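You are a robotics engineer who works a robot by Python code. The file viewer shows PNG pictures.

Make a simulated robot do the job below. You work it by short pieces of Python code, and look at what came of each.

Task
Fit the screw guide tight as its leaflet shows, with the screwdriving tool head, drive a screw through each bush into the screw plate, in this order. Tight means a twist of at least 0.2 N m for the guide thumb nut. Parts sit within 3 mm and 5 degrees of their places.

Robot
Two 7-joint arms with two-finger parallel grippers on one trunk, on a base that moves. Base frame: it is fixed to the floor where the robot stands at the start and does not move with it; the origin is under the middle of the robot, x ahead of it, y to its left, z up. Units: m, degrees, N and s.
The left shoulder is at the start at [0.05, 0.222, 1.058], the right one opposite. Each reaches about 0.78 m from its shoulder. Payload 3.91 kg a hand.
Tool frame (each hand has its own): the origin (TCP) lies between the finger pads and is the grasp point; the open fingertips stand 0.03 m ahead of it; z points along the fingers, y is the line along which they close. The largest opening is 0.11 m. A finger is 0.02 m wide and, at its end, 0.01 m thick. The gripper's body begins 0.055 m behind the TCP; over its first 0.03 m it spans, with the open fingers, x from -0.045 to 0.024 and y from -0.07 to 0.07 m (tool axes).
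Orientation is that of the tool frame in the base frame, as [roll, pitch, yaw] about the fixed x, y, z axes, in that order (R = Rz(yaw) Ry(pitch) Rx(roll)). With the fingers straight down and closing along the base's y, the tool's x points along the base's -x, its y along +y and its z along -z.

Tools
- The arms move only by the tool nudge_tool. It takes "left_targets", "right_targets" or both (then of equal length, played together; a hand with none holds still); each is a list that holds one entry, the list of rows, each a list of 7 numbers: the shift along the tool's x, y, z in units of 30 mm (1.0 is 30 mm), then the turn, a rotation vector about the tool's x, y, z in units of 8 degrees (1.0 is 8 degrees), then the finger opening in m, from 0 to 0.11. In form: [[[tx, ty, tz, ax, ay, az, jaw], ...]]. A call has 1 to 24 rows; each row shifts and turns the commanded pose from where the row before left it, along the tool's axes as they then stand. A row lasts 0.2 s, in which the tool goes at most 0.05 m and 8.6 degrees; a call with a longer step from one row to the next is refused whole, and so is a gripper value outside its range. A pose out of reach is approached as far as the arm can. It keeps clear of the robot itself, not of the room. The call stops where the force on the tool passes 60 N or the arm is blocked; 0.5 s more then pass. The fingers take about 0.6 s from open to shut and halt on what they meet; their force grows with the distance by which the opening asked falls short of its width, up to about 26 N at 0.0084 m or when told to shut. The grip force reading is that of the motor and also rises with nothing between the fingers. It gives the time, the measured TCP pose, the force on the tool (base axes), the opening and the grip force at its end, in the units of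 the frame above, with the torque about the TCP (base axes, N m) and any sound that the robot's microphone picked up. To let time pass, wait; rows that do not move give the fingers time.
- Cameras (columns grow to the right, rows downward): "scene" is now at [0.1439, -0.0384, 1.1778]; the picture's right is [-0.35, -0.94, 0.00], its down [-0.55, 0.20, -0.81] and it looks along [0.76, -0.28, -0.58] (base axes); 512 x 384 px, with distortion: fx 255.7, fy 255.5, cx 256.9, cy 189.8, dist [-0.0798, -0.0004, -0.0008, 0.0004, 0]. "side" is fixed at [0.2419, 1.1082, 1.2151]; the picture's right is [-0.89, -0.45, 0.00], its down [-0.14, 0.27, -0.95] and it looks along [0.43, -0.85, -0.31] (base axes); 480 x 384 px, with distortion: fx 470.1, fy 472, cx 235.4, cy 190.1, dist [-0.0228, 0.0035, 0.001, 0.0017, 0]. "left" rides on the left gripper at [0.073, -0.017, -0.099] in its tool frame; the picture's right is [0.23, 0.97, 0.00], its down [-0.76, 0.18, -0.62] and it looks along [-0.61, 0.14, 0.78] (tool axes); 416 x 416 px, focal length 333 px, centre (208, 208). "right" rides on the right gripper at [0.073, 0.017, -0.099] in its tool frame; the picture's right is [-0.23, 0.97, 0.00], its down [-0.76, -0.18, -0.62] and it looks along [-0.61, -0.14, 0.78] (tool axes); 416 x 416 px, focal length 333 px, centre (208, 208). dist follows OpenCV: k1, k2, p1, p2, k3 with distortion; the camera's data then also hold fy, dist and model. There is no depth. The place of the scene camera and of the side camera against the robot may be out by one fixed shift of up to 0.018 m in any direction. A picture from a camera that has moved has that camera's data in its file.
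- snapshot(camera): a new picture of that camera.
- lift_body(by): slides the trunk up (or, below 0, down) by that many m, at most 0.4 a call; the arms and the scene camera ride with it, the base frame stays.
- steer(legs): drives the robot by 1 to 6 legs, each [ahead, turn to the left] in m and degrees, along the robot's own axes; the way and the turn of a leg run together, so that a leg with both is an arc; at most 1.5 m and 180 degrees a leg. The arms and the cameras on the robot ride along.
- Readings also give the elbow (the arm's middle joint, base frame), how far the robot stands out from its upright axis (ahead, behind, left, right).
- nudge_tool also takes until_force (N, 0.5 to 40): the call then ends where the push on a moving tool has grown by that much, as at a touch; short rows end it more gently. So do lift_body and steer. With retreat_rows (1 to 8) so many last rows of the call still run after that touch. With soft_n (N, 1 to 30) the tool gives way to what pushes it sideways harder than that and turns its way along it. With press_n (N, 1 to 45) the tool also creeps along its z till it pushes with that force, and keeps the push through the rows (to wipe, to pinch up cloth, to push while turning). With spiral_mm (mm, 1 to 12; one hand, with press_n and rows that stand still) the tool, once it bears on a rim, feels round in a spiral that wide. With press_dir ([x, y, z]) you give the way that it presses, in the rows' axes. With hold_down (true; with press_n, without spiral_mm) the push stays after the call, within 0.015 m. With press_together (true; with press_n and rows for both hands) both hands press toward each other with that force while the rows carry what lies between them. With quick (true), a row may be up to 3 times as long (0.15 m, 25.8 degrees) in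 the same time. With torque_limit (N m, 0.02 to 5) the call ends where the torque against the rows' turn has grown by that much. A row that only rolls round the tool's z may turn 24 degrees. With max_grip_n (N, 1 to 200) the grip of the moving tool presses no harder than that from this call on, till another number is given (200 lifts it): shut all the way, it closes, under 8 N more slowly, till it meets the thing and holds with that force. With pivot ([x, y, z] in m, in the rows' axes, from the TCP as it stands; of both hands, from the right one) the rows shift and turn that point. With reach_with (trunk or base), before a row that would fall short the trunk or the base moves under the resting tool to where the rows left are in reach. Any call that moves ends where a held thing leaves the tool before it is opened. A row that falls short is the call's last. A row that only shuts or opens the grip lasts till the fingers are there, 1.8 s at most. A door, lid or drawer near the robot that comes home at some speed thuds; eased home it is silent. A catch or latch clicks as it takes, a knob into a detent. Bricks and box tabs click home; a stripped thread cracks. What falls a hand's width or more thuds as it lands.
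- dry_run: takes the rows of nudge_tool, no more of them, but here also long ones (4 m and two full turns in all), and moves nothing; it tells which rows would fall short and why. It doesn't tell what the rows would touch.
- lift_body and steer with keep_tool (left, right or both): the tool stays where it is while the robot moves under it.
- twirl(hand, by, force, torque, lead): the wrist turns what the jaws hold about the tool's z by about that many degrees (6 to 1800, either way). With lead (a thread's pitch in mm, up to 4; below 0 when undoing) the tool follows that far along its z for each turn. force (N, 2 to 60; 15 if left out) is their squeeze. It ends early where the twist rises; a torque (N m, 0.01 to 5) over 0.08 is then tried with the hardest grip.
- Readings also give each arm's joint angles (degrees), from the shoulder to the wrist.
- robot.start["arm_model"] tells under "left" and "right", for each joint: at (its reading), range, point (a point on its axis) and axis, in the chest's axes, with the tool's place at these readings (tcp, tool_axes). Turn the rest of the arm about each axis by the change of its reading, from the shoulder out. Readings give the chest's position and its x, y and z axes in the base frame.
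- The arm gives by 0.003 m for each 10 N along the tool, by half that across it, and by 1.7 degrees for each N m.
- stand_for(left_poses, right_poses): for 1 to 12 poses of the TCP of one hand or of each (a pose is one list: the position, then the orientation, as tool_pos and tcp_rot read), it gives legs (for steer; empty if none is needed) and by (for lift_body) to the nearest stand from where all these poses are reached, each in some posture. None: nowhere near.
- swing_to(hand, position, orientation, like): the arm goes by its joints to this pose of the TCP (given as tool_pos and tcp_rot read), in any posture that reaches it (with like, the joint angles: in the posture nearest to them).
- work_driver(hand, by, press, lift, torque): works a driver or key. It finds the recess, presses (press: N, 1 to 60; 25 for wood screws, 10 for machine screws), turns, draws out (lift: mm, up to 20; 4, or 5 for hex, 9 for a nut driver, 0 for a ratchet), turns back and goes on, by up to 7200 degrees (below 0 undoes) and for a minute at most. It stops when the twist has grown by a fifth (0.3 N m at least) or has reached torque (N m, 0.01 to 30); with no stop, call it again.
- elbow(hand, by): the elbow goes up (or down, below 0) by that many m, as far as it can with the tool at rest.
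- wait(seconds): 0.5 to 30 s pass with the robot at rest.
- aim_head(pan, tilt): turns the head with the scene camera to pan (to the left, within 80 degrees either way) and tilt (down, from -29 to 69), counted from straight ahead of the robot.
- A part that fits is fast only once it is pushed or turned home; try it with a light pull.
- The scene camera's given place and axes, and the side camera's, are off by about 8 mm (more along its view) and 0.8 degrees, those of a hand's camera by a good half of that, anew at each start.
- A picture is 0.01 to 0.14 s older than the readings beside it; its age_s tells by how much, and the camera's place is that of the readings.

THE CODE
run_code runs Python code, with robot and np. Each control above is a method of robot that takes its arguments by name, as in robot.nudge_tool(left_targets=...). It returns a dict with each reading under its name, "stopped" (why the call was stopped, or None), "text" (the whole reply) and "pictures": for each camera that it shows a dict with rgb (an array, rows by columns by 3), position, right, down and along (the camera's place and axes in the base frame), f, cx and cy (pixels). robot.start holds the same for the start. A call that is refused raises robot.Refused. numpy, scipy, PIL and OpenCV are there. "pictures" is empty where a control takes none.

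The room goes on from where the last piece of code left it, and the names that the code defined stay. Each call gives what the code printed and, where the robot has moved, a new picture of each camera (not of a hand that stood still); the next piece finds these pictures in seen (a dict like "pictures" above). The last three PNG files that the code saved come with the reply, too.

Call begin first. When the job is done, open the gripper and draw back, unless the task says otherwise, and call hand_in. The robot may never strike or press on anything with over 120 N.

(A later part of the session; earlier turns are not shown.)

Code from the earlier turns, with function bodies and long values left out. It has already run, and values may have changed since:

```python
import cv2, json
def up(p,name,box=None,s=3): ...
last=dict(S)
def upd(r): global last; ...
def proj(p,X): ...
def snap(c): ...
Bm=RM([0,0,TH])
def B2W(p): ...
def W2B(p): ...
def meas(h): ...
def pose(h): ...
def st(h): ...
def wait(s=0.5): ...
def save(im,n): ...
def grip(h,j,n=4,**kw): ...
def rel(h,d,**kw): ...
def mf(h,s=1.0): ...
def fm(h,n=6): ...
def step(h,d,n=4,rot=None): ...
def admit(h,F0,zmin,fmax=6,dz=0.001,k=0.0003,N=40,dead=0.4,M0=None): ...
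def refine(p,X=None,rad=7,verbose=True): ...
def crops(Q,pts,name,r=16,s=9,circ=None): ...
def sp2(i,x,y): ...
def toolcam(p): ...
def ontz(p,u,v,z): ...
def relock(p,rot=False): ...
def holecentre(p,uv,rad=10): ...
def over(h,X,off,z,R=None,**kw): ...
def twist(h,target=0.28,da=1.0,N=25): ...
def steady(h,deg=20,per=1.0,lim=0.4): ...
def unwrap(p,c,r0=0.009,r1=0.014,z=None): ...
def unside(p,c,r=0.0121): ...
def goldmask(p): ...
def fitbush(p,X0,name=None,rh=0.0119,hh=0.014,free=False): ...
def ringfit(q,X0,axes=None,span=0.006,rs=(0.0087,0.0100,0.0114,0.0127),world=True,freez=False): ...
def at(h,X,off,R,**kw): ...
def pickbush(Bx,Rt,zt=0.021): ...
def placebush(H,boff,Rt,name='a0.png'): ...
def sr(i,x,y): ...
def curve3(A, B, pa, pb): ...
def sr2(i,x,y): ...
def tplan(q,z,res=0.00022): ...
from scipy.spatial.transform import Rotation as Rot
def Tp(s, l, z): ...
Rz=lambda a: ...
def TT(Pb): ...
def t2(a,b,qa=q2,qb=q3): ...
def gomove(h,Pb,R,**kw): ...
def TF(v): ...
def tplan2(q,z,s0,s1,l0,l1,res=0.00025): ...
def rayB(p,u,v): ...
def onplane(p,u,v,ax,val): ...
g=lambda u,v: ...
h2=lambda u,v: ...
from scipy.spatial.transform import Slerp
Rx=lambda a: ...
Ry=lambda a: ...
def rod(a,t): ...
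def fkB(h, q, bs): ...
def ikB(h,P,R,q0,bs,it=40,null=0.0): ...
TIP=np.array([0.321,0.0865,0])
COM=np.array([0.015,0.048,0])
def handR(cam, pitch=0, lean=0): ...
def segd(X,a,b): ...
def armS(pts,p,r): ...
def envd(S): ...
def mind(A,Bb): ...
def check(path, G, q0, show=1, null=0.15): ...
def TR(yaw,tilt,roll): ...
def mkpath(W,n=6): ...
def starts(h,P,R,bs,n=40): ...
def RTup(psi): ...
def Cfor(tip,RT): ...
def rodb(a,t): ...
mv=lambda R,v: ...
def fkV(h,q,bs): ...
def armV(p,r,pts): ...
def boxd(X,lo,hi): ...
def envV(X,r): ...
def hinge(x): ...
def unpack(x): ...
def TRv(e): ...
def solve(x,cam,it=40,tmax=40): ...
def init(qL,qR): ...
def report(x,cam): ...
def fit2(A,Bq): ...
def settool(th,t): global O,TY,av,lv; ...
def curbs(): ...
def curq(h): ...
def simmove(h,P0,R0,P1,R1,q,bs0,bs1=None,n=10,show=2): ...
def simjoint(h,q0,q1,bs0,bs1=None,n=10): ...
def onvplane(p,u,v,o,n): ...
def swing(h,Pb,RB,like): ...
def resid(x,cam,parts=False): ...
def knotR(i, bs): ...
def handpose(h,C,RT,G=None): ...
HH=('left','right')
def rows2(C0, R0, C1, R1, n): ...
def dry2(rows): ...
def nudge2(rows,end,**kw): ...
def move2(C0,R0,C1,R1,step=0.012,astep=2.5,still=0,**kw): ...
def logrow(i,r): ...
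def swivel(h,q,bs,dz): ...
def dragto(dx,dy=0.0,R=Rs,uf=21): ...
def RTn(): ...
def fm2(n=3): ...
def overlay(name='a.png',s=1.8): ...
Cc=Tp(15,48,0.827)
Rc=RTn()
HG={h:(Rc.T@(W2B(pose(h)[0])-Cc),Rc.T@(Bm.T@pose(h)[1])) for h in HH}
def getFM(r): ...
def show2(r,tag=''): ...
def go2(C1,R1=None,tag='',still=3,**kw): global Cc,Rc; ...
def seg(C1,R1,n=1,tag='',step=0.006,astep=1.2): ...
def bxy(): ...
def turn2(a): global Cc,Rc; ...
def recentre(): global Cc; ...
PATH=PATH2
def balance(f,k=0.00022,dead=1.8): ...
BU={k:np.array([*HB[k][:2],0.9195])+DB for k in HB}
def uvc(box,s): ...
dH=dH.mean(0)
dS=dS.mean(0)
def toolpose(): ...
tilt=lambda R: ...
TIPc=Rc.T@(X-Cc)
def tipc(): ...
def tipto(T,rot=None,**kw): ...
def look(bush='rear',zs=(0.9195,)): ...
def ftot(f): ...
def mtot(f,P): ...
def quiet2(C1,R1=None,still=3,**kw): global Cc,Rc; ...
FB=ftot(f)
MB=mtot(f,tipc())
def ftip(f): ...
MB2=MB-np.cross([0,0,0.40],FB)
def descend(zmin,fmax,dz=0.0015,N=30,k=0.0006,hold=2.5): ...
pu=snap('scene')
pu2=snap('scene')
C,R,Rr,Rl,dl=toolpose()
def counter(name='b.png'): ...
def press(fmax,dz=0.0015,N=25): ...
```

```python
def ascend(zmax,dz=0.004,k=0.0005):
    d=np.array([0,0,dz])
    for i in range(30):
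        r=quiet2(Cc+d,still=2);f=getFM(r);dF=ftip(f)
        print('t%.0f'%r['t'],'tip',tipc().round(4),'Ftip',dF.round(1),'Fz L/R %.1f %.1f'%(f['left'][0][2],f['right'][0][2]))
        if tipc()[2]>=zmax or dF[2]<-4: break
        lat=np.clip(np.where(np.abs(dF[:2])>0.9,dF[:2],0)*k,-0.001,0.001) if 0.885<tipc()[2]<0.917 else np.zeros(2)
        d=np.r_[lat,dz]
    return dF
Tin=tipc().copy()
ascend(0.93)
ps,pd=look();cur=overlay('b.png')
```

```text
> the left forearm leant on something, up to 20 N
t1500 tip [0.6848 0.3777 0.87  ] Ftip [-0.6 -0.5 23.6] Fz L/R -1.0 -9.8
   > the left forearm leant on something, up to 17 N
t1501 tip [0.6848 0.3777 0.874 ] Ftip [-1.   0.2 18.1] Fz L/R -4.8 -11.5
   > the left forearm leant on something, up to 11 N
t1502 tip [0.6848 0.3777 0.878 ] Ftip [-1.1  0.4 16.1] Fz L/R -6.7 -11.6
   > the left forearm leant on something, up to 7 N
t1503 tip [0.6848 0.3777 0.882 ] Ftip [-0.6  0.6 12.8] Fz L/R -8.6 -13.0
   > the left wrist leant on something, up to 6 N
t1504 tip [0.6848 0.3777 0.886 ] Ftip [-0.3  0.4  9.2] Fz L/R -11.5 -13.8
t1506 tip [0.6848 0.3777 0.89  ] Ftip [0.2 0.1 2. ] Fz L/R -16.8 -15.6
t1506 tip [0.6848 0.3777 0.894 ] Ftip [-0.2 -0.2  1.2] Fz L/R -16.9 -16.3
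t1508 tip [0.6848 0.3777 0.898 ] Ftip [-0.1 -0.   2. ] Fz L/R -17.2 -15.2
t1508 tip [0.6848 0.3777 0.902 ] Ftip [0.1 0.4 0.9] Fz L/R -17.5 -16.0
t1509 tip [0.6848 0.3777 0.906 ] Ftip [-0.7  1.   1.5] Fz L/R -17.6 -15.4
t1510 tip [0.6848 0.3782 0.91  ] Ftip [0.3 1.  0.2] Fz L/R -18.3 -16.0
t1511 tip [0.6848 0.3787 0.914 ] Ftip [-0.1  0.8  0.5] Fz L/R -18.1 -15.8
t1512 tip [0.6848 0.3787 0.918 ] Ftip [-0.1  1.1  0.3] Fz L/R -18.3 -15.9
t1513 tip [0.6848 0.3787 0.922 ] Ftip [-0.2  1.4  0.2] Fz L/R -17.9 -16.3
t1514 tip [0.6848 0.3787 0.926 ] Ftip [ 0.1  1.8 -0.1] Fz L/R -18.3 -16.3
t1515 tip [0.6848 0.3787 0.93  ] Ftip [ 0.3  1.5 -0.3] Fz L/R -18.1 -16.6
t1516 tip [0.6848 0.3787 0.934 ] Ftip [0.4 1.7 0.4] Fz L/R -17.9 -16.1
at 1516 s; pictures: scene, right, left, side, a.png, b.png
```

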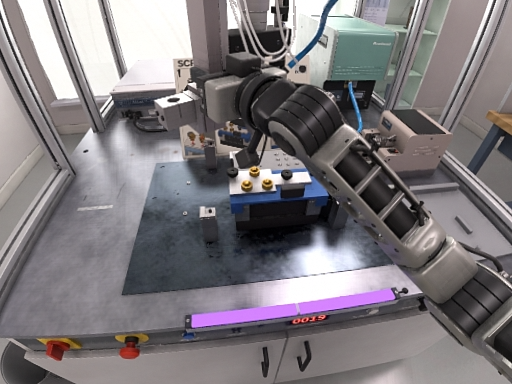

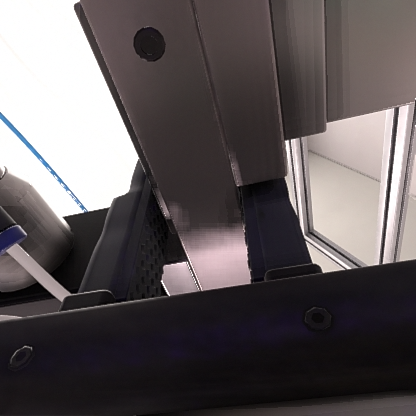

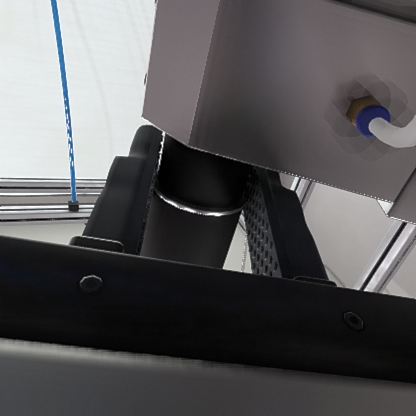

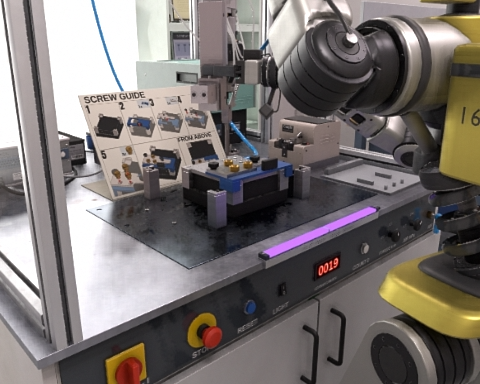

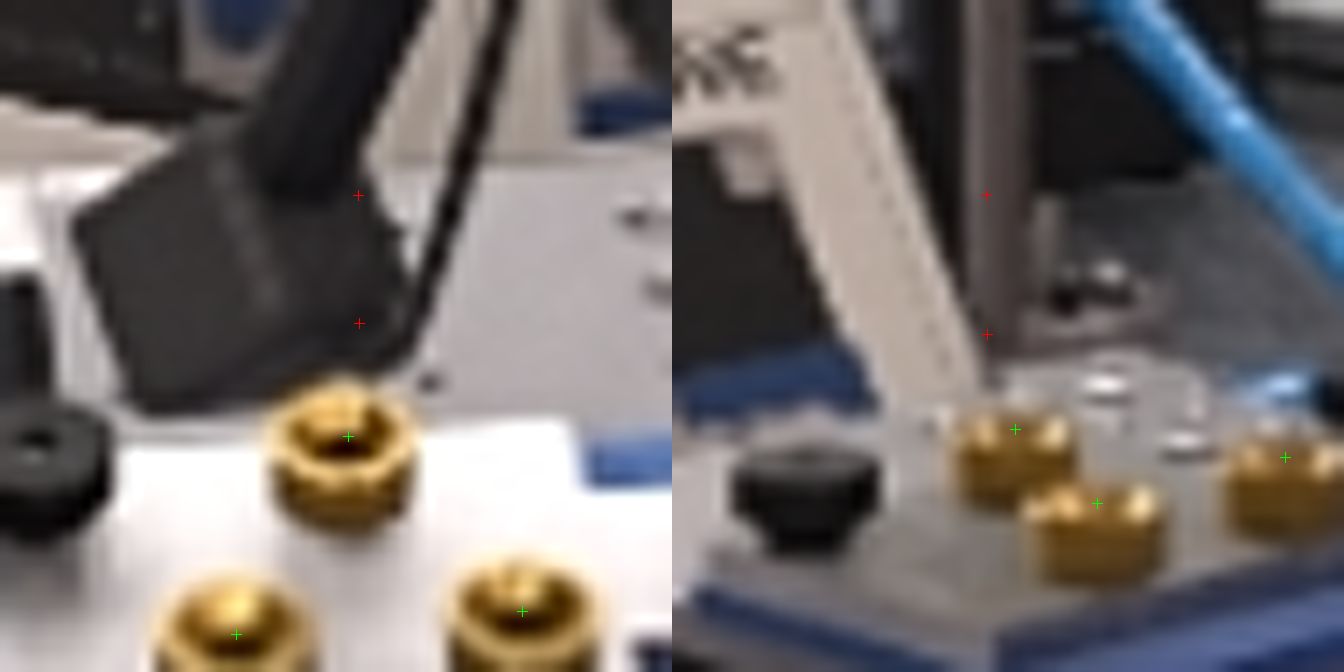

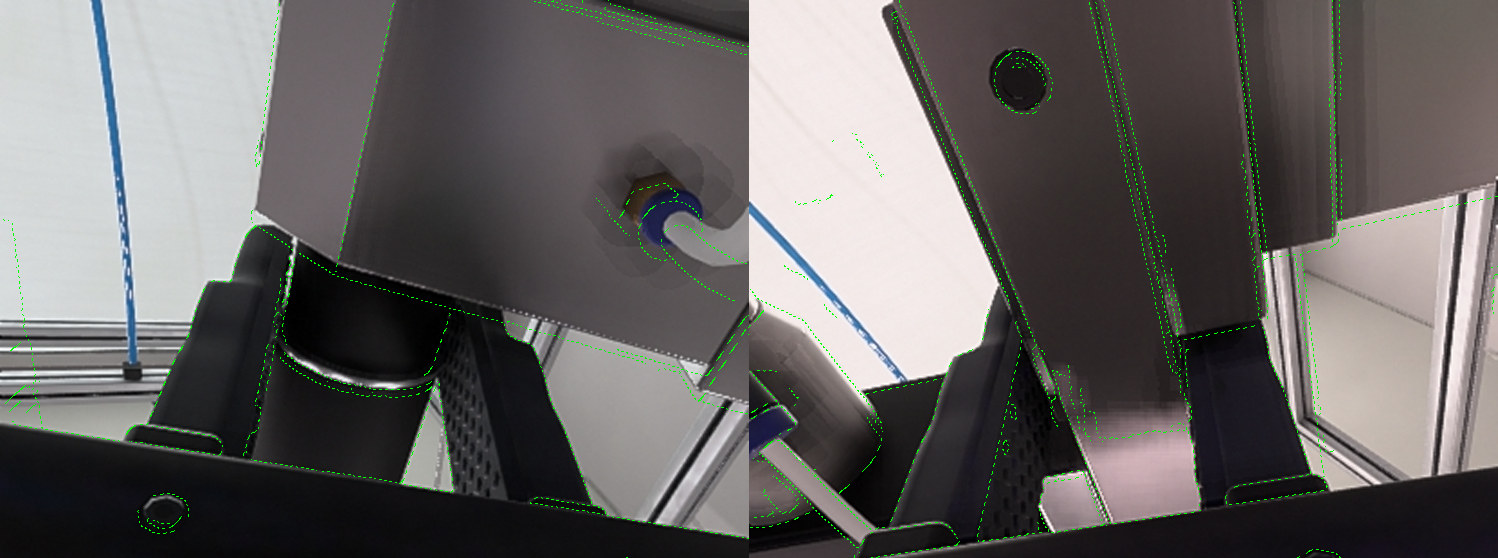

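```python
r=upd(robot.aim_head(pan=0,tilt=0));pu=snap('scene');up(pu,'a.png',None,2.4)
bs=curbs();GA={h:(Rc.T@(W2B(pose(h)[0])-Cc)+COM,Rc.T@(Bm.T@pose(h)[1])) for h in HH}
q0={h:curq(h) for h in HH}
AN=np.array([0.843,0.636,1.83])
def wl(C,R):
    o=C-R@COM;w=o+R@GA['left'][0]-(R@GA['left'][1])[:,2]*0.19;return np.linalg.norm(w-AN)
print('wrist-anchor at rear, pressed: %.3f'%wl(np.array([*Tin[:2],0.873])-Rc@TIPc,Rc))
for dpsi in (-15,-25,-35):
    R1=Rz(dpsi)@Rc;print('dpsi',dpsi)
    T=lambda k,z:np.array([*(BU[k][:2]+[0.008,-0.003]),z])-R1@TIPc
    W=[(Cc,Rc,bs),(T('FL',0.945),R1,bs),(T('FL',0.87),R1,bs),(T('FR',0.87),R1,bs)]
    res=check(mkpath(W,5),GA,q0,show=5,null=0.0)
    print('  FL %.3f FR %.3f'%(wl(T('FL',0.873),R1),wl(T('FR',0.873),R1)))
```

```text
wrist-anchor at rear, pressed: 0.721
dpsi -15
0 L [ 142   -4 -127   74 -113   86  -80] 0.000 R [ 49   2 -50  99  10 -39  29] 0.000 | tool-arm 0.13 0.13 env 0.25 0.13 arms 0.08 body 0.31 {'left': np.float64(0.36), 'fix': np.float64(0.01), 'tab': np.float64(0.13), 'leaf': np.float64(0.26)}
5 L [ 152   11 -124  100 -117   79  -76] 0.000 R [ 41 -13 -51 101 -20 -57  36] 0.000 | tool-arm 0.13 0.13 env 0.19 0.14 arms 0.08 body 0.30 {'left': np.float64(0.32), 'fix': np.float64(0.02), 'tab': np.float64(0.14), 'leaf': np.float64(0.3)}
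10 L [ 147    9 -127  108 -124   82  -63] 0.000 R [ 33  -9 -54  98 -29 -47  43] 0.000 | tool-arm 0.13 0.13 env 0.20 0.10 arms 0.08 body 0.30 {'left': np.float64(0.32), 'fix': np.float64(-0.01), 'tab': np.float64(0.07), 'leaf': np.float64(0.28)}
15 L [ 144    2 -125   99 -121   82  -65] 0.000 R [ 33  -2 -52 104 -23 -46  41] 0.000 | tool-arm 0.13 0.13 env 0.23 0.10 arms 0.08 body 0.30 {'left': np.float64(0.36), 'fix': np.float64(-0.01), 'tab': np.float64(0.07), 'leaf': np.float64(0.28)}
  FL 0.722 FR 0.738
dpsi -25
0 L [ 142   -4 -127   74 -113   86  -80] 0.000 R [ 49   2 -50  99  10 -39  29] 0.000 | tool-arm 0.13 0.13 env 0.25 0.13 arms 0.08 body 0.31 {'left': np.float64(0.36), 'fix': np.float64(0.01), 'tab': np.float64(0.13), 'leaf': np.float64(0.26)}
5 L [ 153   19 -124  106 -123   69  -77] 0.000 R [ 41 -20 -51  93 -35 -60  41] 0.000 | tool-arm 0.13 0.13 env 0.15 0.14 arms 0.08 body 0.32 {'left': np.float64(0.31), 'fix': np.float64(0.02), 'tab': np.float64(0.14), 'leaf': np.float64(0.3)}
10 L [ 148   17 -128  114 -132   74  -64] 0.000 R [ 33 -16 -55  90 -43 -53  50] 0.000 | tool-arm 0.13 0.13 env 0.16 0.09 arms 0.08 body 0.32 {'left': np.float64(0.31), 'fix': np.float64(-0.01), 'tab': np.float64(0.07), 'leaf': np.float64(0.28)}
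15 L [ 145   10 -125  106 -129   75  -65] 0.000 R [ 33  -9 -52  97 -37 -52  47] 0.000 | tool-arm 0.13 0.13 env 0.20 0.09 arms 0.08 body 0.32 {'left': np.float64(0.35), 'fix': np.float64(-0.01), 'tab': np.float64(0.07), 'leaf': np.float64(0.28)}
  FL 0.709 FR 0.724
dpsi -35
0 L [ 142   -4 -127   74 -113   86  -80] 0.000 R [ 49   2 -50  99  10 -39  29] 0.000 | tool-arm 0.13 0.13 env 0.25 0.13 arms 0.08 body 0.31 {'left': np.float64(0.36), 'fix': np.float64(0.01), 'tab': np.float64(0.13), 'leaf': np.float64(0.26)}
5 L [ 154   26 -124  110 -127   59  -80] 0.000 R [ 51 -21 -58  83 -39 -71  56] 0.006 | tool-arm 0.13 0.13 env 0.11 0.15 arms 0.08 body 0.32 {'left': np.float64(0.31), 'fix': np.float64(0.02), 'tab': np.float64(0.14), 'leaf': np.float64(0.3)}
10 L [ 147   26 -128  118 -140   65  -67] 0.000 R [ 45 -18 -64  80 -46 -67  66] 0.000 | tool-arm 0.13 0.13 env 0.11 0.09 arms 0.08 body 0.32 {'left': np.float64(0.31), 'fix': np.float64(-0.01), 'tab': np.float64(0.07), 'leaf': np.float64(0.28)}
15 L [ 144   18 -125  112 -138   66  -66] 0.000 R [ 43 -10 -62  88 -42 -66  63] 0.000 | tool-arm 0.13 0.13 env 0.16 0.08 arms 0.08 body 0.33 {'left': np.float64(0.35), 'fix': np.float64(-0.01), 'tab': np.float64(0.07), 'leaf': np.float64(0.28)}
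  FL 0.695 FR 0.707
at 1518 s; pictures: scene, side, a.png
```

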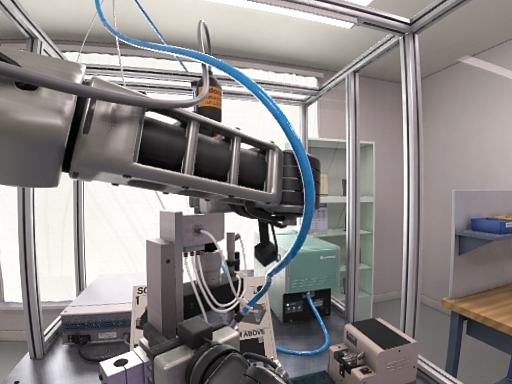

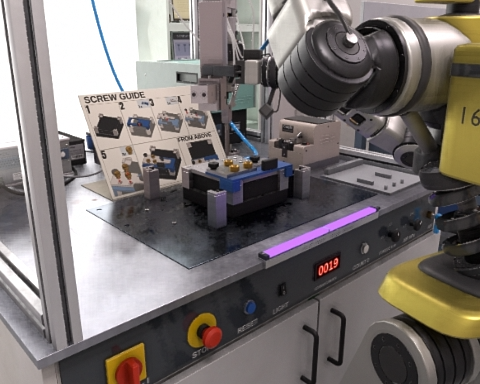

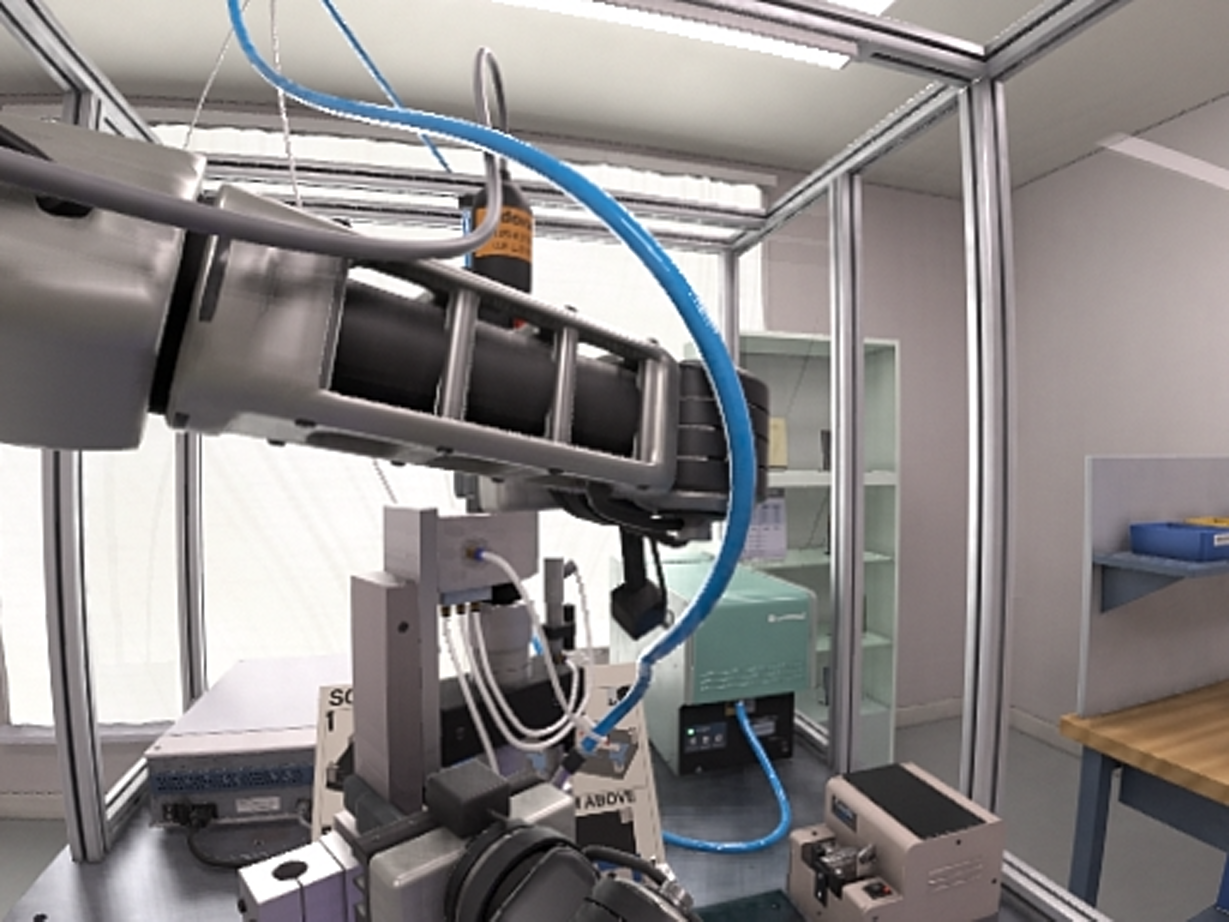

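```python
OFFB=np.array([*(Tin[:2]-BU['rear'][:2]),0]);print(OFFB)
R1=Rz(-35)@Rc
T1=np.array([*(BU['FR'][:2]+[0.006,-0.002]),0.95])
res=check(mkpath([(Cc,Rc,bs),(T1-R1@TIPc,R1,bs)],6),GA,q0,show=2,null=0.0)
PATH3=[(Cc.copy(),Rc.copy())];PATH2=list(PATH);PATH=PATH3
def seg(C1,R1,n=1,tag='',step=0.006,astep=1.2,lim=5.5):
    C0,R0=Cc.copy(),Rc.copy();sl=Slerp([0,1],Rot.from_matrix([R0,R1]))
    for t in np.arange(1,n+1)/n:
        f=go2(C0*(1-t)+np.array(C1)*t,sl(t).as_matrix(),tag=tag,step=step,astep=astep)
        tot=f['left'][0]+f['right'][0]
        if np.linalg.norm(tot-[0,0,-34.7])>lim: raise Exception('outside force')
        balance(f)
    PATH.append((Cc.copy(),Rc.copy()))
seg(Cc+[0,0,0.016],Rc,1,'up')
seg(T1-R1@TIPc,R1,3,'yaw',astep=1.0)
st('left');st('right')
pu=snap('scene');up(pu,'a.png',None,2.4);cur=overlay('b.png')
```

```text
[ 0.0108 -0.0041  0.    ]
0 L [ 142   -4 -127   74 -113   86  -80] 0.000 R [ 49   2 -50  99  10 -39  29] 0.000 | tool-arm 0.13 0.13 env 0.25 0.13 arms 0.08 body 0.31 {'left': np.float64(0.36), 'fix': np.float64(0.01), 'tab': np.float64(0.13), 'leaf': np.float64(0.26)}
2 L [ 146    3 -125   86 -117   79  -78] 0.000 R [ 44  -6 -47  99  -9 -49  34] 0.000 | tool-arm 0.13 0.13 env 0.23 0.13 arms 0.08 body 0.32 {'left': np.float64(0.35), 'fix': np.float64(0.01), 'tab': np.float64(0.14), 'leaf': np.float64(0.27)}
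4 L [ 149   11 -123   96 -121   70  -78] 0.000 R [ 42 -14 -48  97 -27 -57  38] 0.000 | tool-arm 0.13 0.13 env 0.19 0.14 arms 0.08 body 0.33 {'left': np.float64(0.35), 'fix': np.float64(0.02), 'tab': np.float64(0.14), 'leaf': np.float64(0.29)}
6 L [ 151   19 -121  103 -125   61  -80] 0.000 R [ 42 -21 -48  91 -42 -65  44] 0.000 | tool-arm 0.13 0.13 env 0.15 0.15 arms 0.08 body 0.33 {'left': np.float64(0.35), 'fix': np.float64(0.02), 'tab': np.float64(0.15), 'leaf': np.float64(0.31)}
up t1519 l F[19.1  2.6 -0.7] M[-0.14 -0.31 -0.17] e[ 1.9  2.  -3.4] w37.8 | r F[15.8 -2.6  1.9] M[0.31 0.14 0.36] e[-2.1 -2.3  1.3] w29.2 | sum [ -0.2  -0.3 -35. ] None
     untwisted right -0.3
yaw t1523 l F[16.8  3.  -1. ] M[-0.07 -0.26 -0.17] e[ 0.6  0.6 -3.7] w37.8 | r F[17.9 -3.3  2.1] M[0.24 0.17 0.4 ] e[-2.5 -1.   2.2] w29.2 | sum [ -0.2   0.1 -34.6] None
     untwisted right -0.35
yaw t1526 l F[15.9  3.5 -1.3] M[-0.08 -0.27 -0.11] e[ 0.8 -0.5 -3. ] w37.8 | r F[19.2 -3.9  2.5] M[0.25 0.21 0.38] e[-1.  -1.1  0.9] w29.2 | sum [ -0.3   0.2 -35.1] None
     relieved -2.9 N
     untwisted right -0.4
yaw t1531 l F[16.6  3.3 -1.2] M[-0.08 -0.27 -0.13] e[-0.6 -0.8 -3. ] w37.8 | r F[18.5 -3.9  2.3] M[0.23 0.25 0.31] e[-2.9 -1.2  1.5] w29.2 | sum [ -0.1   0.4 -35. ] None
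     relieved -2.2 N
     untwisted right -0.44
left B [0.6097 0.3678 1.3613] meas-est [ 3.2  1.  -0.3] z [ 0.962 -0.255 -0.096] yaw -14.83 F [  0.6  -1.6 -18.3] M [0.16 0.24 0.04] w 0.0378 gf 26.4 q [150, 18, -120, 101, -123, 61, -81] gap 0.21 stop None
right B [0.6246 0.4479 1.1577] meas-est [-1.3  1.4  2.8] z [ 0.995 -0.083  0.048] yaw -4.78 F [ -0.7   2.  -16.1] M [-0.27  0.05 -0.08] w 0.0292 gf 26.0 q [50, -14, -56, 91, -34, -71, 53] gap 0.499 stop None
at 1533 s; pictures: scene, right, left, side, a.png, b.png
```

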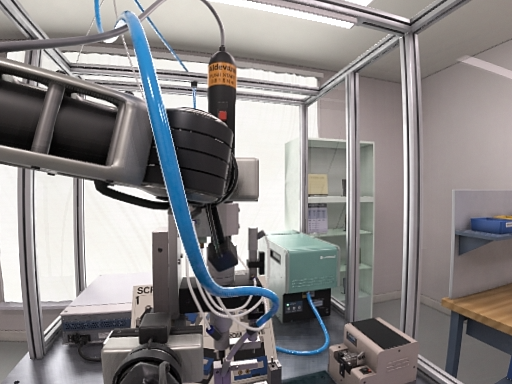

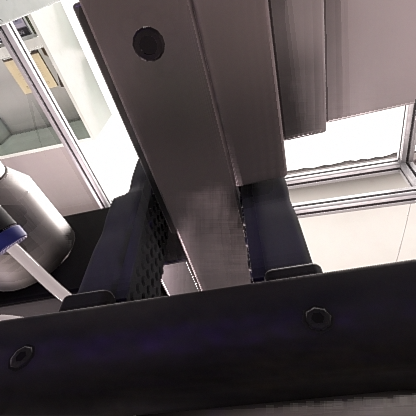

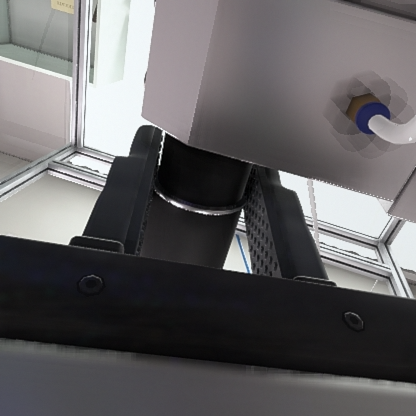

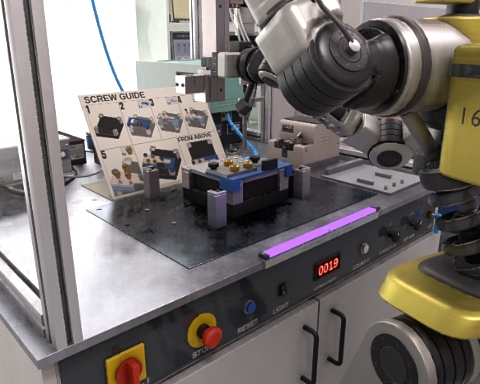

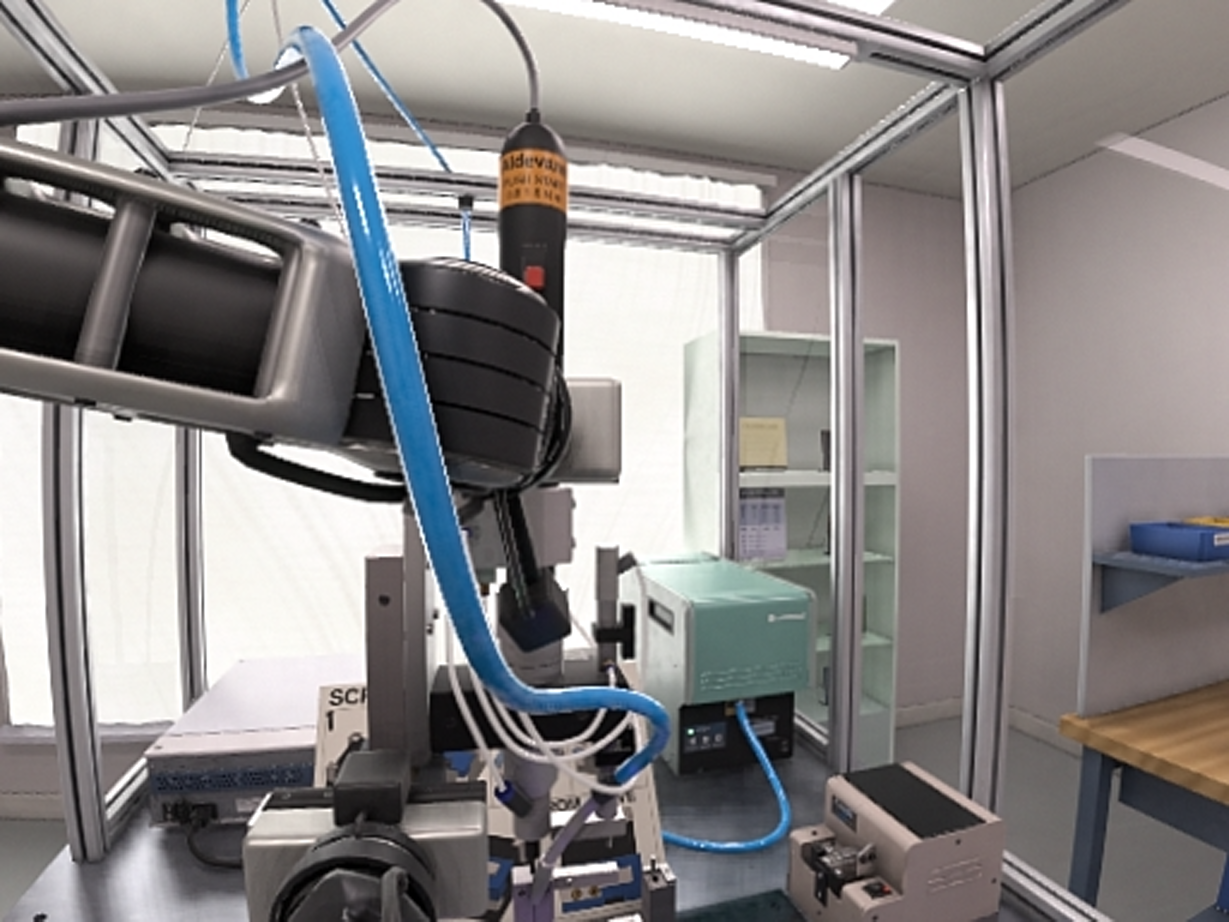

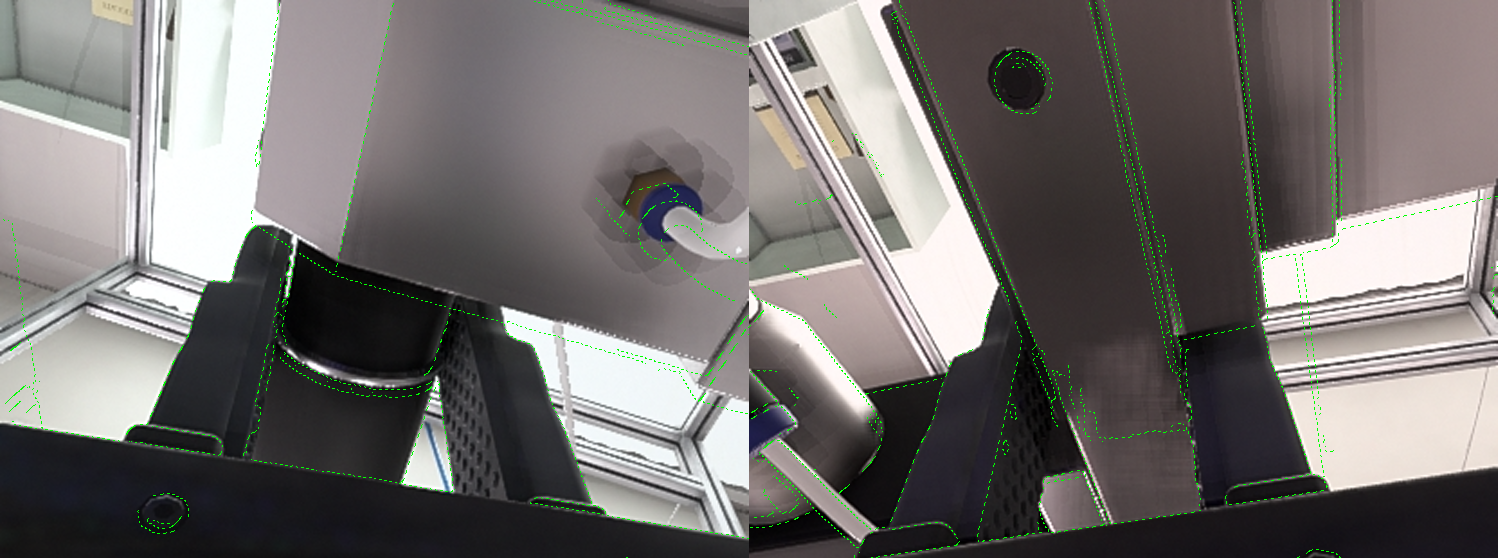

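```python
def balance(f,k=0.00022,dead=1.8):
    d=W2B(pose('right')[0]-pose('left')[0]);d/=np.linalg.norm(d)
    fi=(f['left'][0]-f['right'][0])@d/2
    if abs(Rc[2,0])>0.9:
        if f['left'][0][2]<-20: step('left',np.array([0,0,-0.0008]),n=2);print('     eased left')
        return
    if abs(fi)>dead:
        step('left',d*np.clip(fi*k*2,-0.002,0.002),n=2);print('     relieved %.1f N'%fi)
def hoselen(C,R,qL,bs,off):
    o=C-R@COM;root=o+R@np.array([0.105,0.145,0.033])
    q,e,pts,p,r=ikB('left',o+R@GA['left'][0],R@GA['left'][1],qL,bs)
    ax=pts[3]-pts[5];ax/=np.linalg.norm(ax);c=pts[5]+ax*off
    a=(root-c)/np.linalg.norm(root-c);b=(AN-c)/np.linalg.norm(AN-c);ang=np.pi-np.arccos(a@b)
    return np.linalg.norm(root-c)+np.linalg.norm(AN-c)+0.05*ang
R0u=PATH3[0][1];qL0=q0['left']
for z in (0.893,0.873): print('rear',z,'%.3f'%hoselen(np.array([*Tin[:2],z])-R0u@TIPc,R0u,qL0,bs,0.0))
for dps in (0,-20,-35,-45):
    R1=Rz(dps)@R0u
    for k in ('FR','FL'):
        print(dps,k,['%.3f'%hoselen(np.array([*(BU[k][:2]+[0.008,-0.003]),0.873])-R1@TIPc,R1,curq('left'),bs,off) for off in (-0.02,0,0.03,0.06,0.1)])
print('now','%.3f'%hoselen(Cc,Rc,curq('left'),bs,0.03))
```

```text
rear 0.893 1.063
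rear 0.873 1.077
0 FR ['1.119', '1.114', '1.111', '1.112', '1.118']
0 FL ['1.098', '1.095', '1.093', '1.095', '1.103']
-20 FR ['1.084', '1.085', '1.088', '1.095', '1.108']
-20 FL ['1.068', '1.070', '1.075', '1.084', '1.100']
-35 FR ['1.051', '1.056', '1.066', '1.078', '1.099']
-35 FL ['1.038', '1.044', '1.057', '1.072', '1.097']
-45 FR ['1.026', '1.034', '1.049', '1.066', '1.093']
-45 FL ['1.015', '1.025', '1.043', '1.064', '1.095']
now 1.018
at 1533 s; pictures: none, as the robot has not moved
```

```python
r=upd(robot.aim_head(pan=8,tilt=42))
R1=Rz(-5)@Rc
seg(np.array([*(BU['FR'][:2]+[0.006,-0.002]),0.934])-R1@TIPc,R1,1,'fr',step=0.004,astep=0.8)
def linetilt():
    d0=HG['right'][0]-HG['left'][0];d1=W2B(meas('right')[0]-meas('left')[0])
    a=Rc@d0;rv=np.cross(a/np.linalg.norm(a),d1/np.linalg.norm(d1));R=Rot.from_rotvec(rv).as_matrix()@Rc
    return tilt(R)
print(linetilt());st('left');st('right')
ps,pd=look('FR')
```

```text
fr t1536 l F[18.4  2.2  0.1] M[-0.11 -0.28 -0.09] e[ 1.  -1.3 -1.1] w37.8 | r F[16.1 -2.3  1.2] M[ 0.18 -0.06  0.25] e[-3.4 -0.3  1.9] w29.2 | sum [ -0.4  -0.1 -34.6] None
[-0.74  0.19]
left B [0.6106 0.3699 1.3453] meas-est [ 1.3  1.  -1. ] z [ 0.936 -0.338 -0.096] yaw -19.83 F [  0.1  -2.8 -17.8] M [0.14 0.26 0.11] w 0.0378 gf 25.5 q [148, 22, -120, 105, -128, 57, -80] gap 0.191 stop None
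right B [0.6324 0.4483 1.1417] meas-est [-1.9  0.7  3.4] z [ 0.984 -0.169  0.048] yaw -9.78 F [  0.8   2.9 -17.5] M [-0.23  0.1  -0.19] w 0.0292 gf 26.1 q [51, -15, -58, 86, -38, -74, 58] gap 0.505 stop None
at 1536 s; pictures: scene, right, left, side, a.png
```

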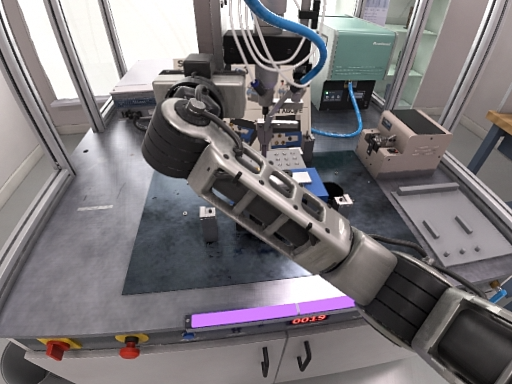

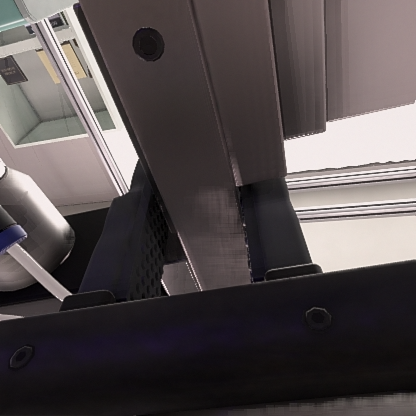

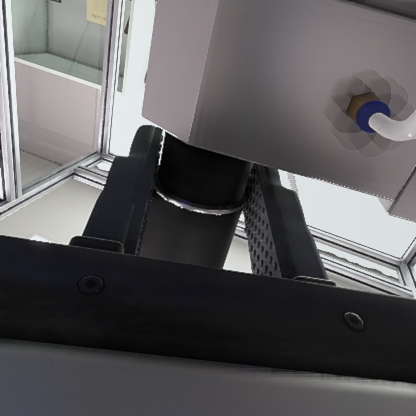

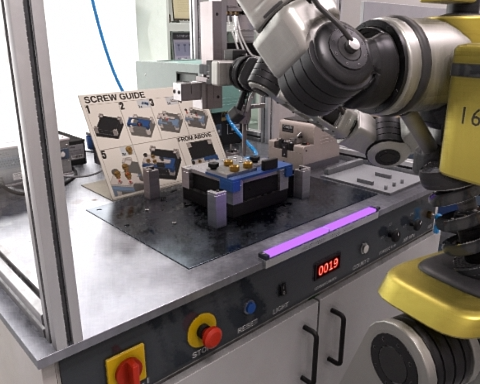

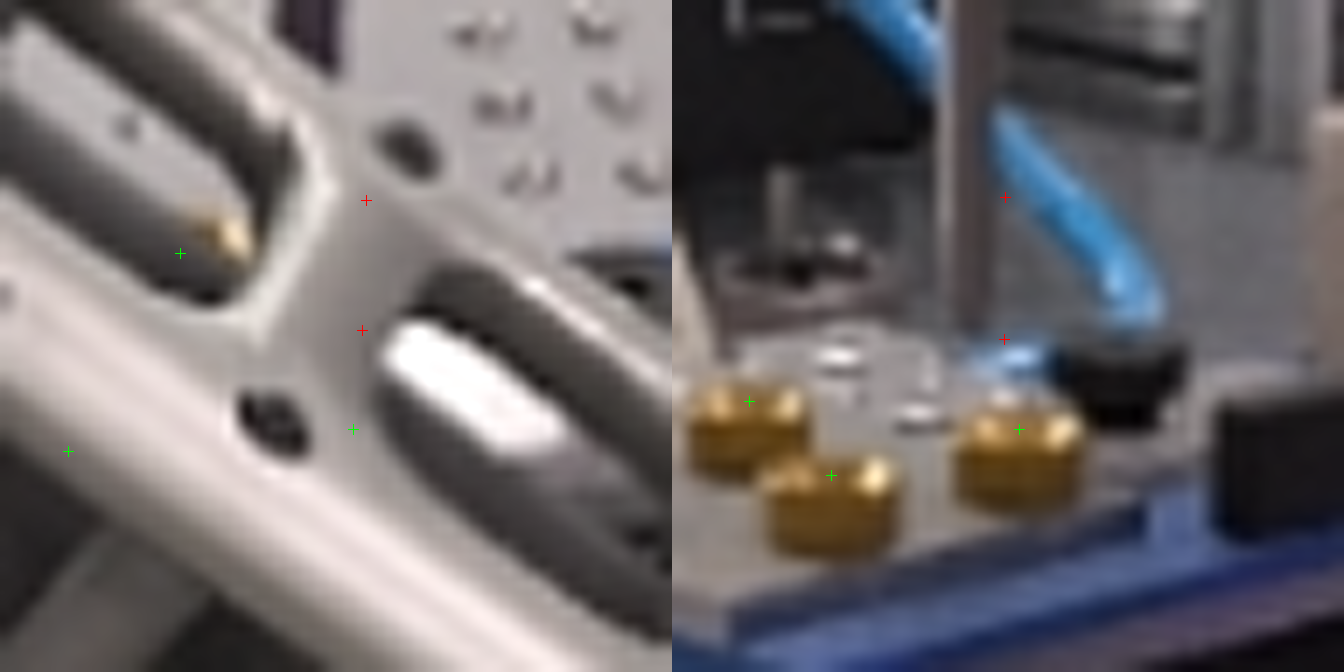

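```python
import inspect
print(TIPc, tipc(), BU)
```

```text
[ 0.3078  0.0436 -0.0014] [0.634  0.3581 0.934 ] {'rear': array([0.674 , 0.3818, 0.9195]), 'FL': array([0.628 , 0.4039, 0.9195]), 'FR': array([0.628 , 0.3601, 0.9195])}
at 1536 s; pictures: none, as the robot has not moved
```

```python
ps,pd=look('FR'); show2(wait(0.5)); print(linetilt()); print(dH,dS)
save(cv2.resize(ps['rgb'],None,fx=2,fy=2,interpolation=cv2.INTER_CUBIC),'b.png'); save(cv2.resize(pd['rgb'],None,fx=2,fy=2,interpolation=cv2.INTER_CUBIC),'c.png')
```

```text
t1538 l F[18.2  2.1 -0.3] M[-0.12 -0.32 -0.07] e[ 1.1 -1.  -0.8] w37.8 | r F[16.8 -2.1  0.9] M[ 0.16 -0.06  0.26] e[-3.4 -0.2  1.9] w29.2 | sum [  0.3  -0.2 -35. ] None
[-0.81  0.15]
[ 1.2801 -4.0257] [ 1.3489 -5.2278]
at 1538 s; pictures: scene, side, a.png, b.png, c.png
```

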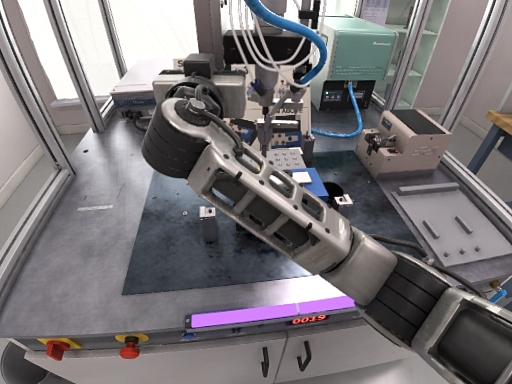

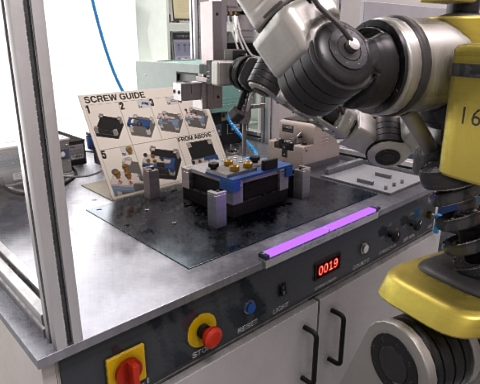

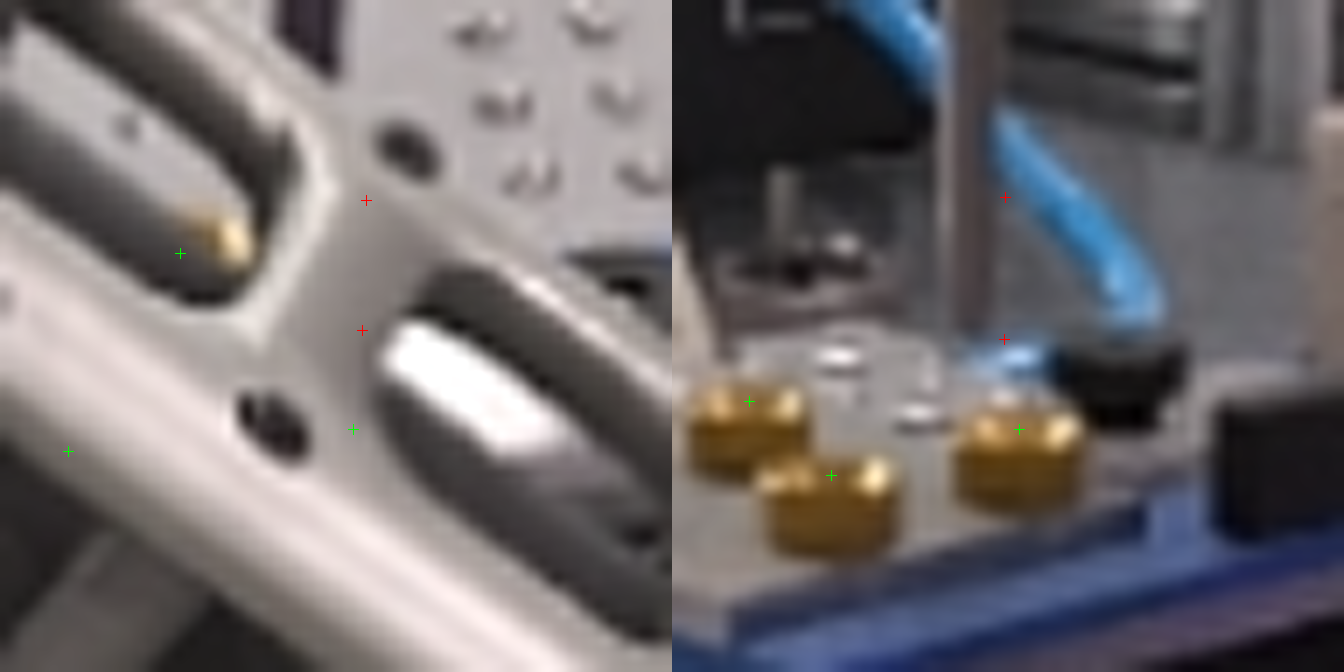

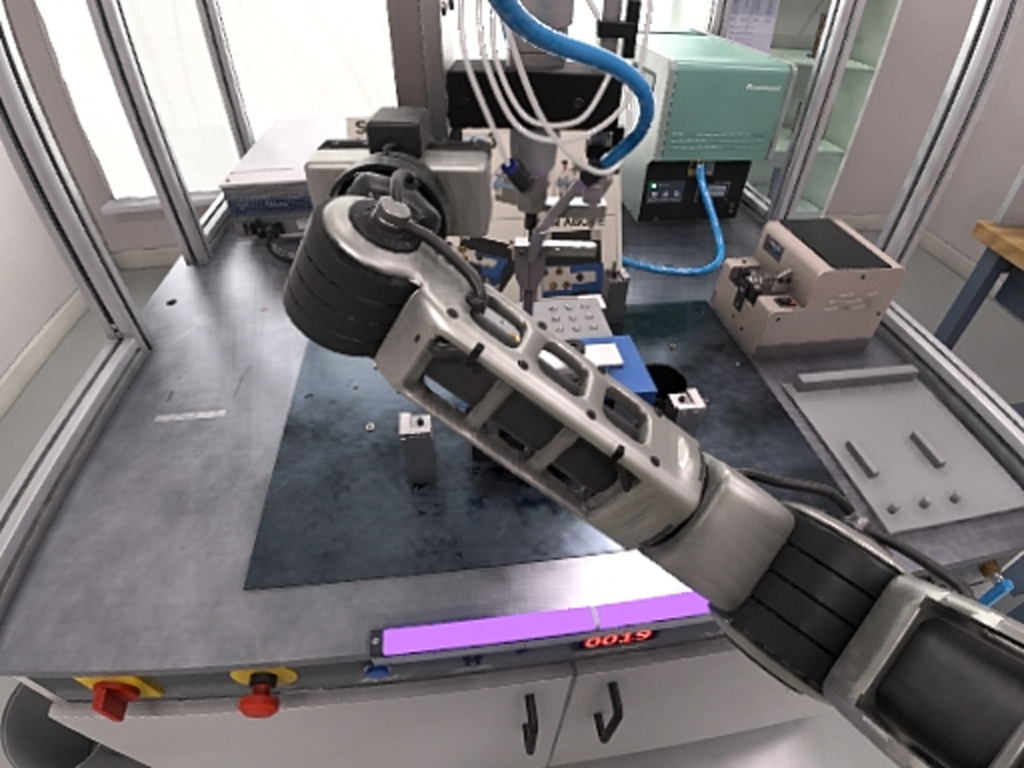

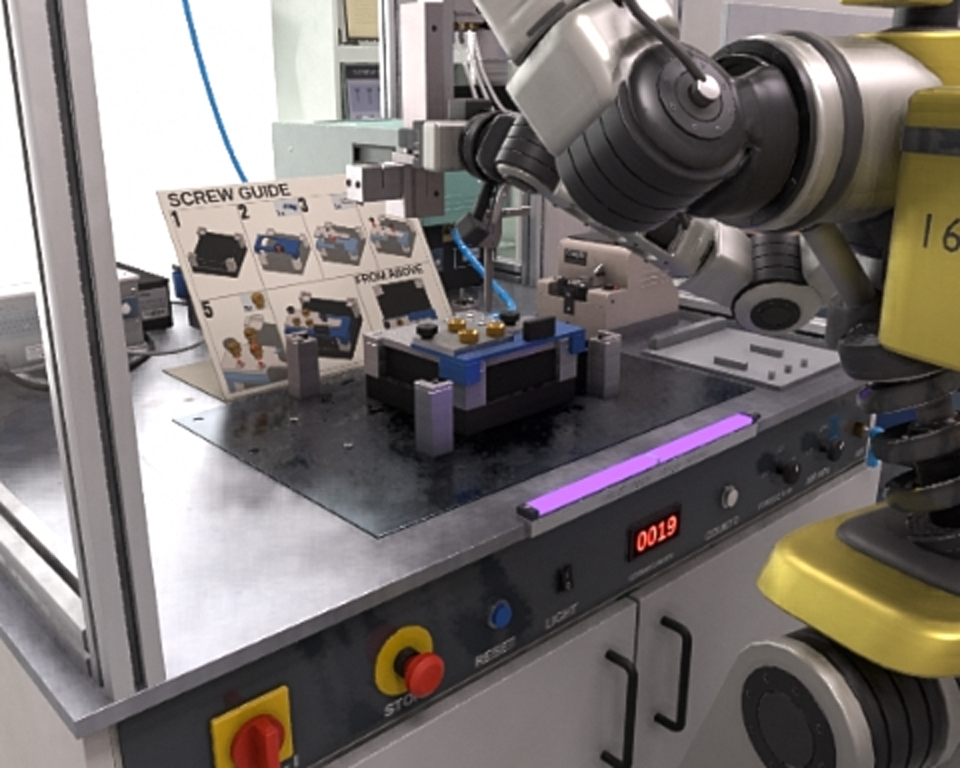

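```python
def uncrop(p,d,bush,u,v,r_=24,s=14):
    c=proj(p,B2W(BU[bush]))+d;x0,y0=int(c[0])-r_,int(c[1])-r_-6
    return np.array([(u+0.5)/s-0.5+x0,(v+0.5)/s-0.5+y0])-d
from scipy.optimize import least_squares
def nosefit(ps,pd,bush,h,s_):
    a=uncrop(ps,dH,bush,*h);b=uncrop(pd,dS,bush,s_[0]-672,s_[1])
    def res(x):
        return np.r_[proj(ps,B2W([x[0],x[1],x[3]]))-a,proj(pd,B2W(x[:3]))-b]
    o=least_squares(res,np.r_[tipc(),tipc()[2]+0.04]);return o.x,o.fun
print(nosefit(ps,pd,'FR',(309,30),(968,333)),tipc())
c=proj(ps,B2W(BU['FR']))+dH
up(ps,'b.png',(int(c[0])-35,int(c[1])-85,int(c[0])+35,int(c[1])+5),10)
c=proj(pd,B2W(BU['FR']))+dS
up(pd,'c.png',(int(c[0])-35,int(c[1])-75,int(c[0])+35,int(c[1])+15),10)
```

```text
(array([0.6335, 0.3672, 0.9368, 0.9904]), array([0., 0., 0., 0.])) [0.634  0.3581 0.934 ]
at 1538 s; pictures: b.png, c.png
```

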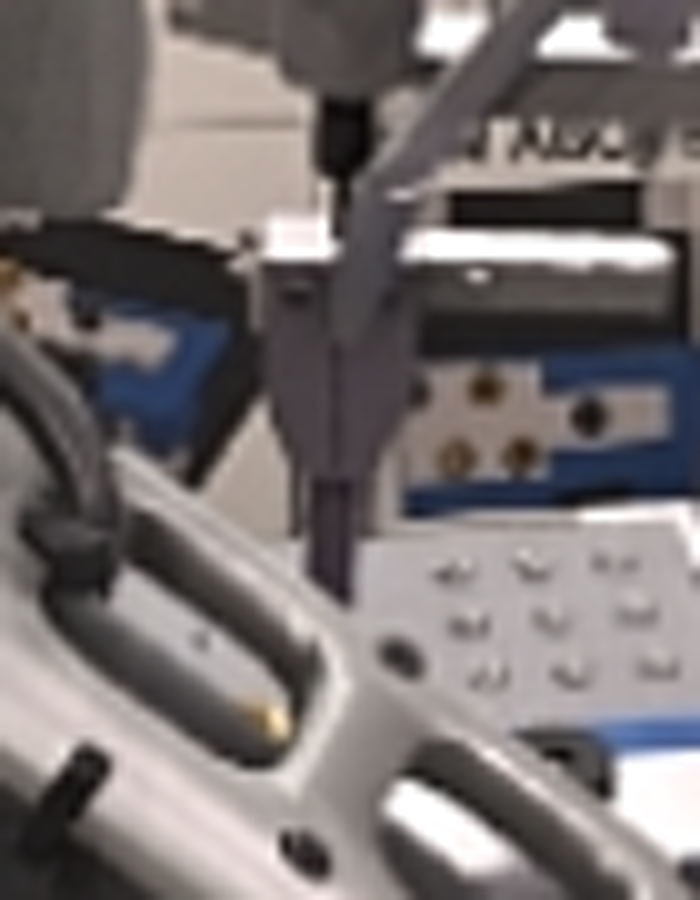

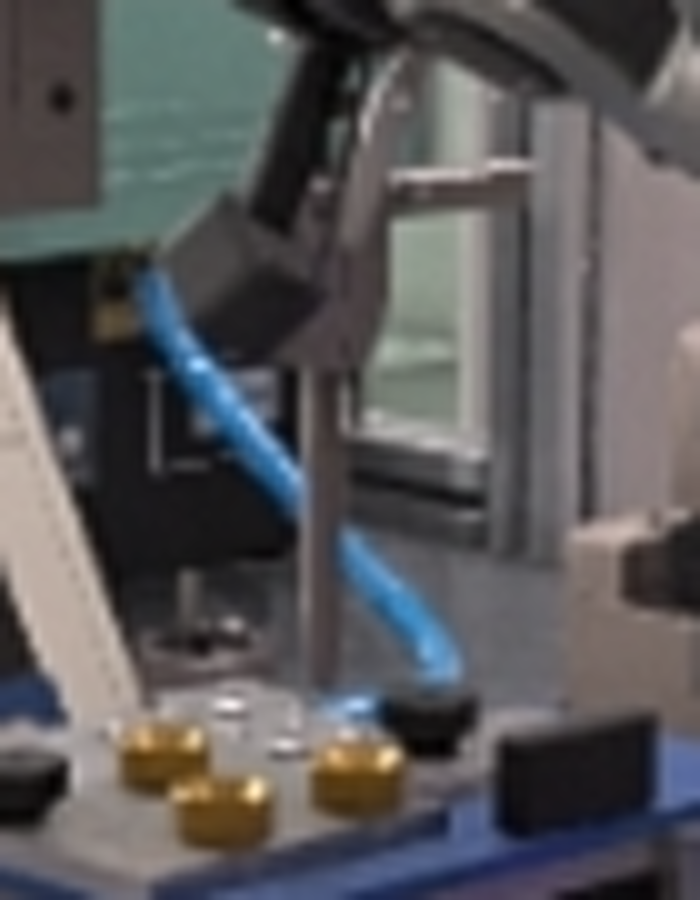

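```python
TIPc=TIPc+Rc.T@np.array([0.6335-0.634,0.3672-0.3581,0])
tipto([0.628,0.3601,0.928],tag='over FR',step=0.003)
print(tipc(),linetilt());ps,pd=look('FR')
```

```text
over FR t1539 l F[18.7  2.5  0.3] M[-0.08 -0.24 -0.04] e[ 0.5 -1.3 -2.4] w37.8 | r F[16.1 -3.   0.9] M[ 0.15 -0.05  0.36] e[-3.8 -0.4  2.7] w29.2 | sum [ -0.2   0.3 -34.8] None
[0.628  0.3601 0.928 ] [-0.2   0.12]
at 1539 s; pictures: scene, right, left, side, a.png
```

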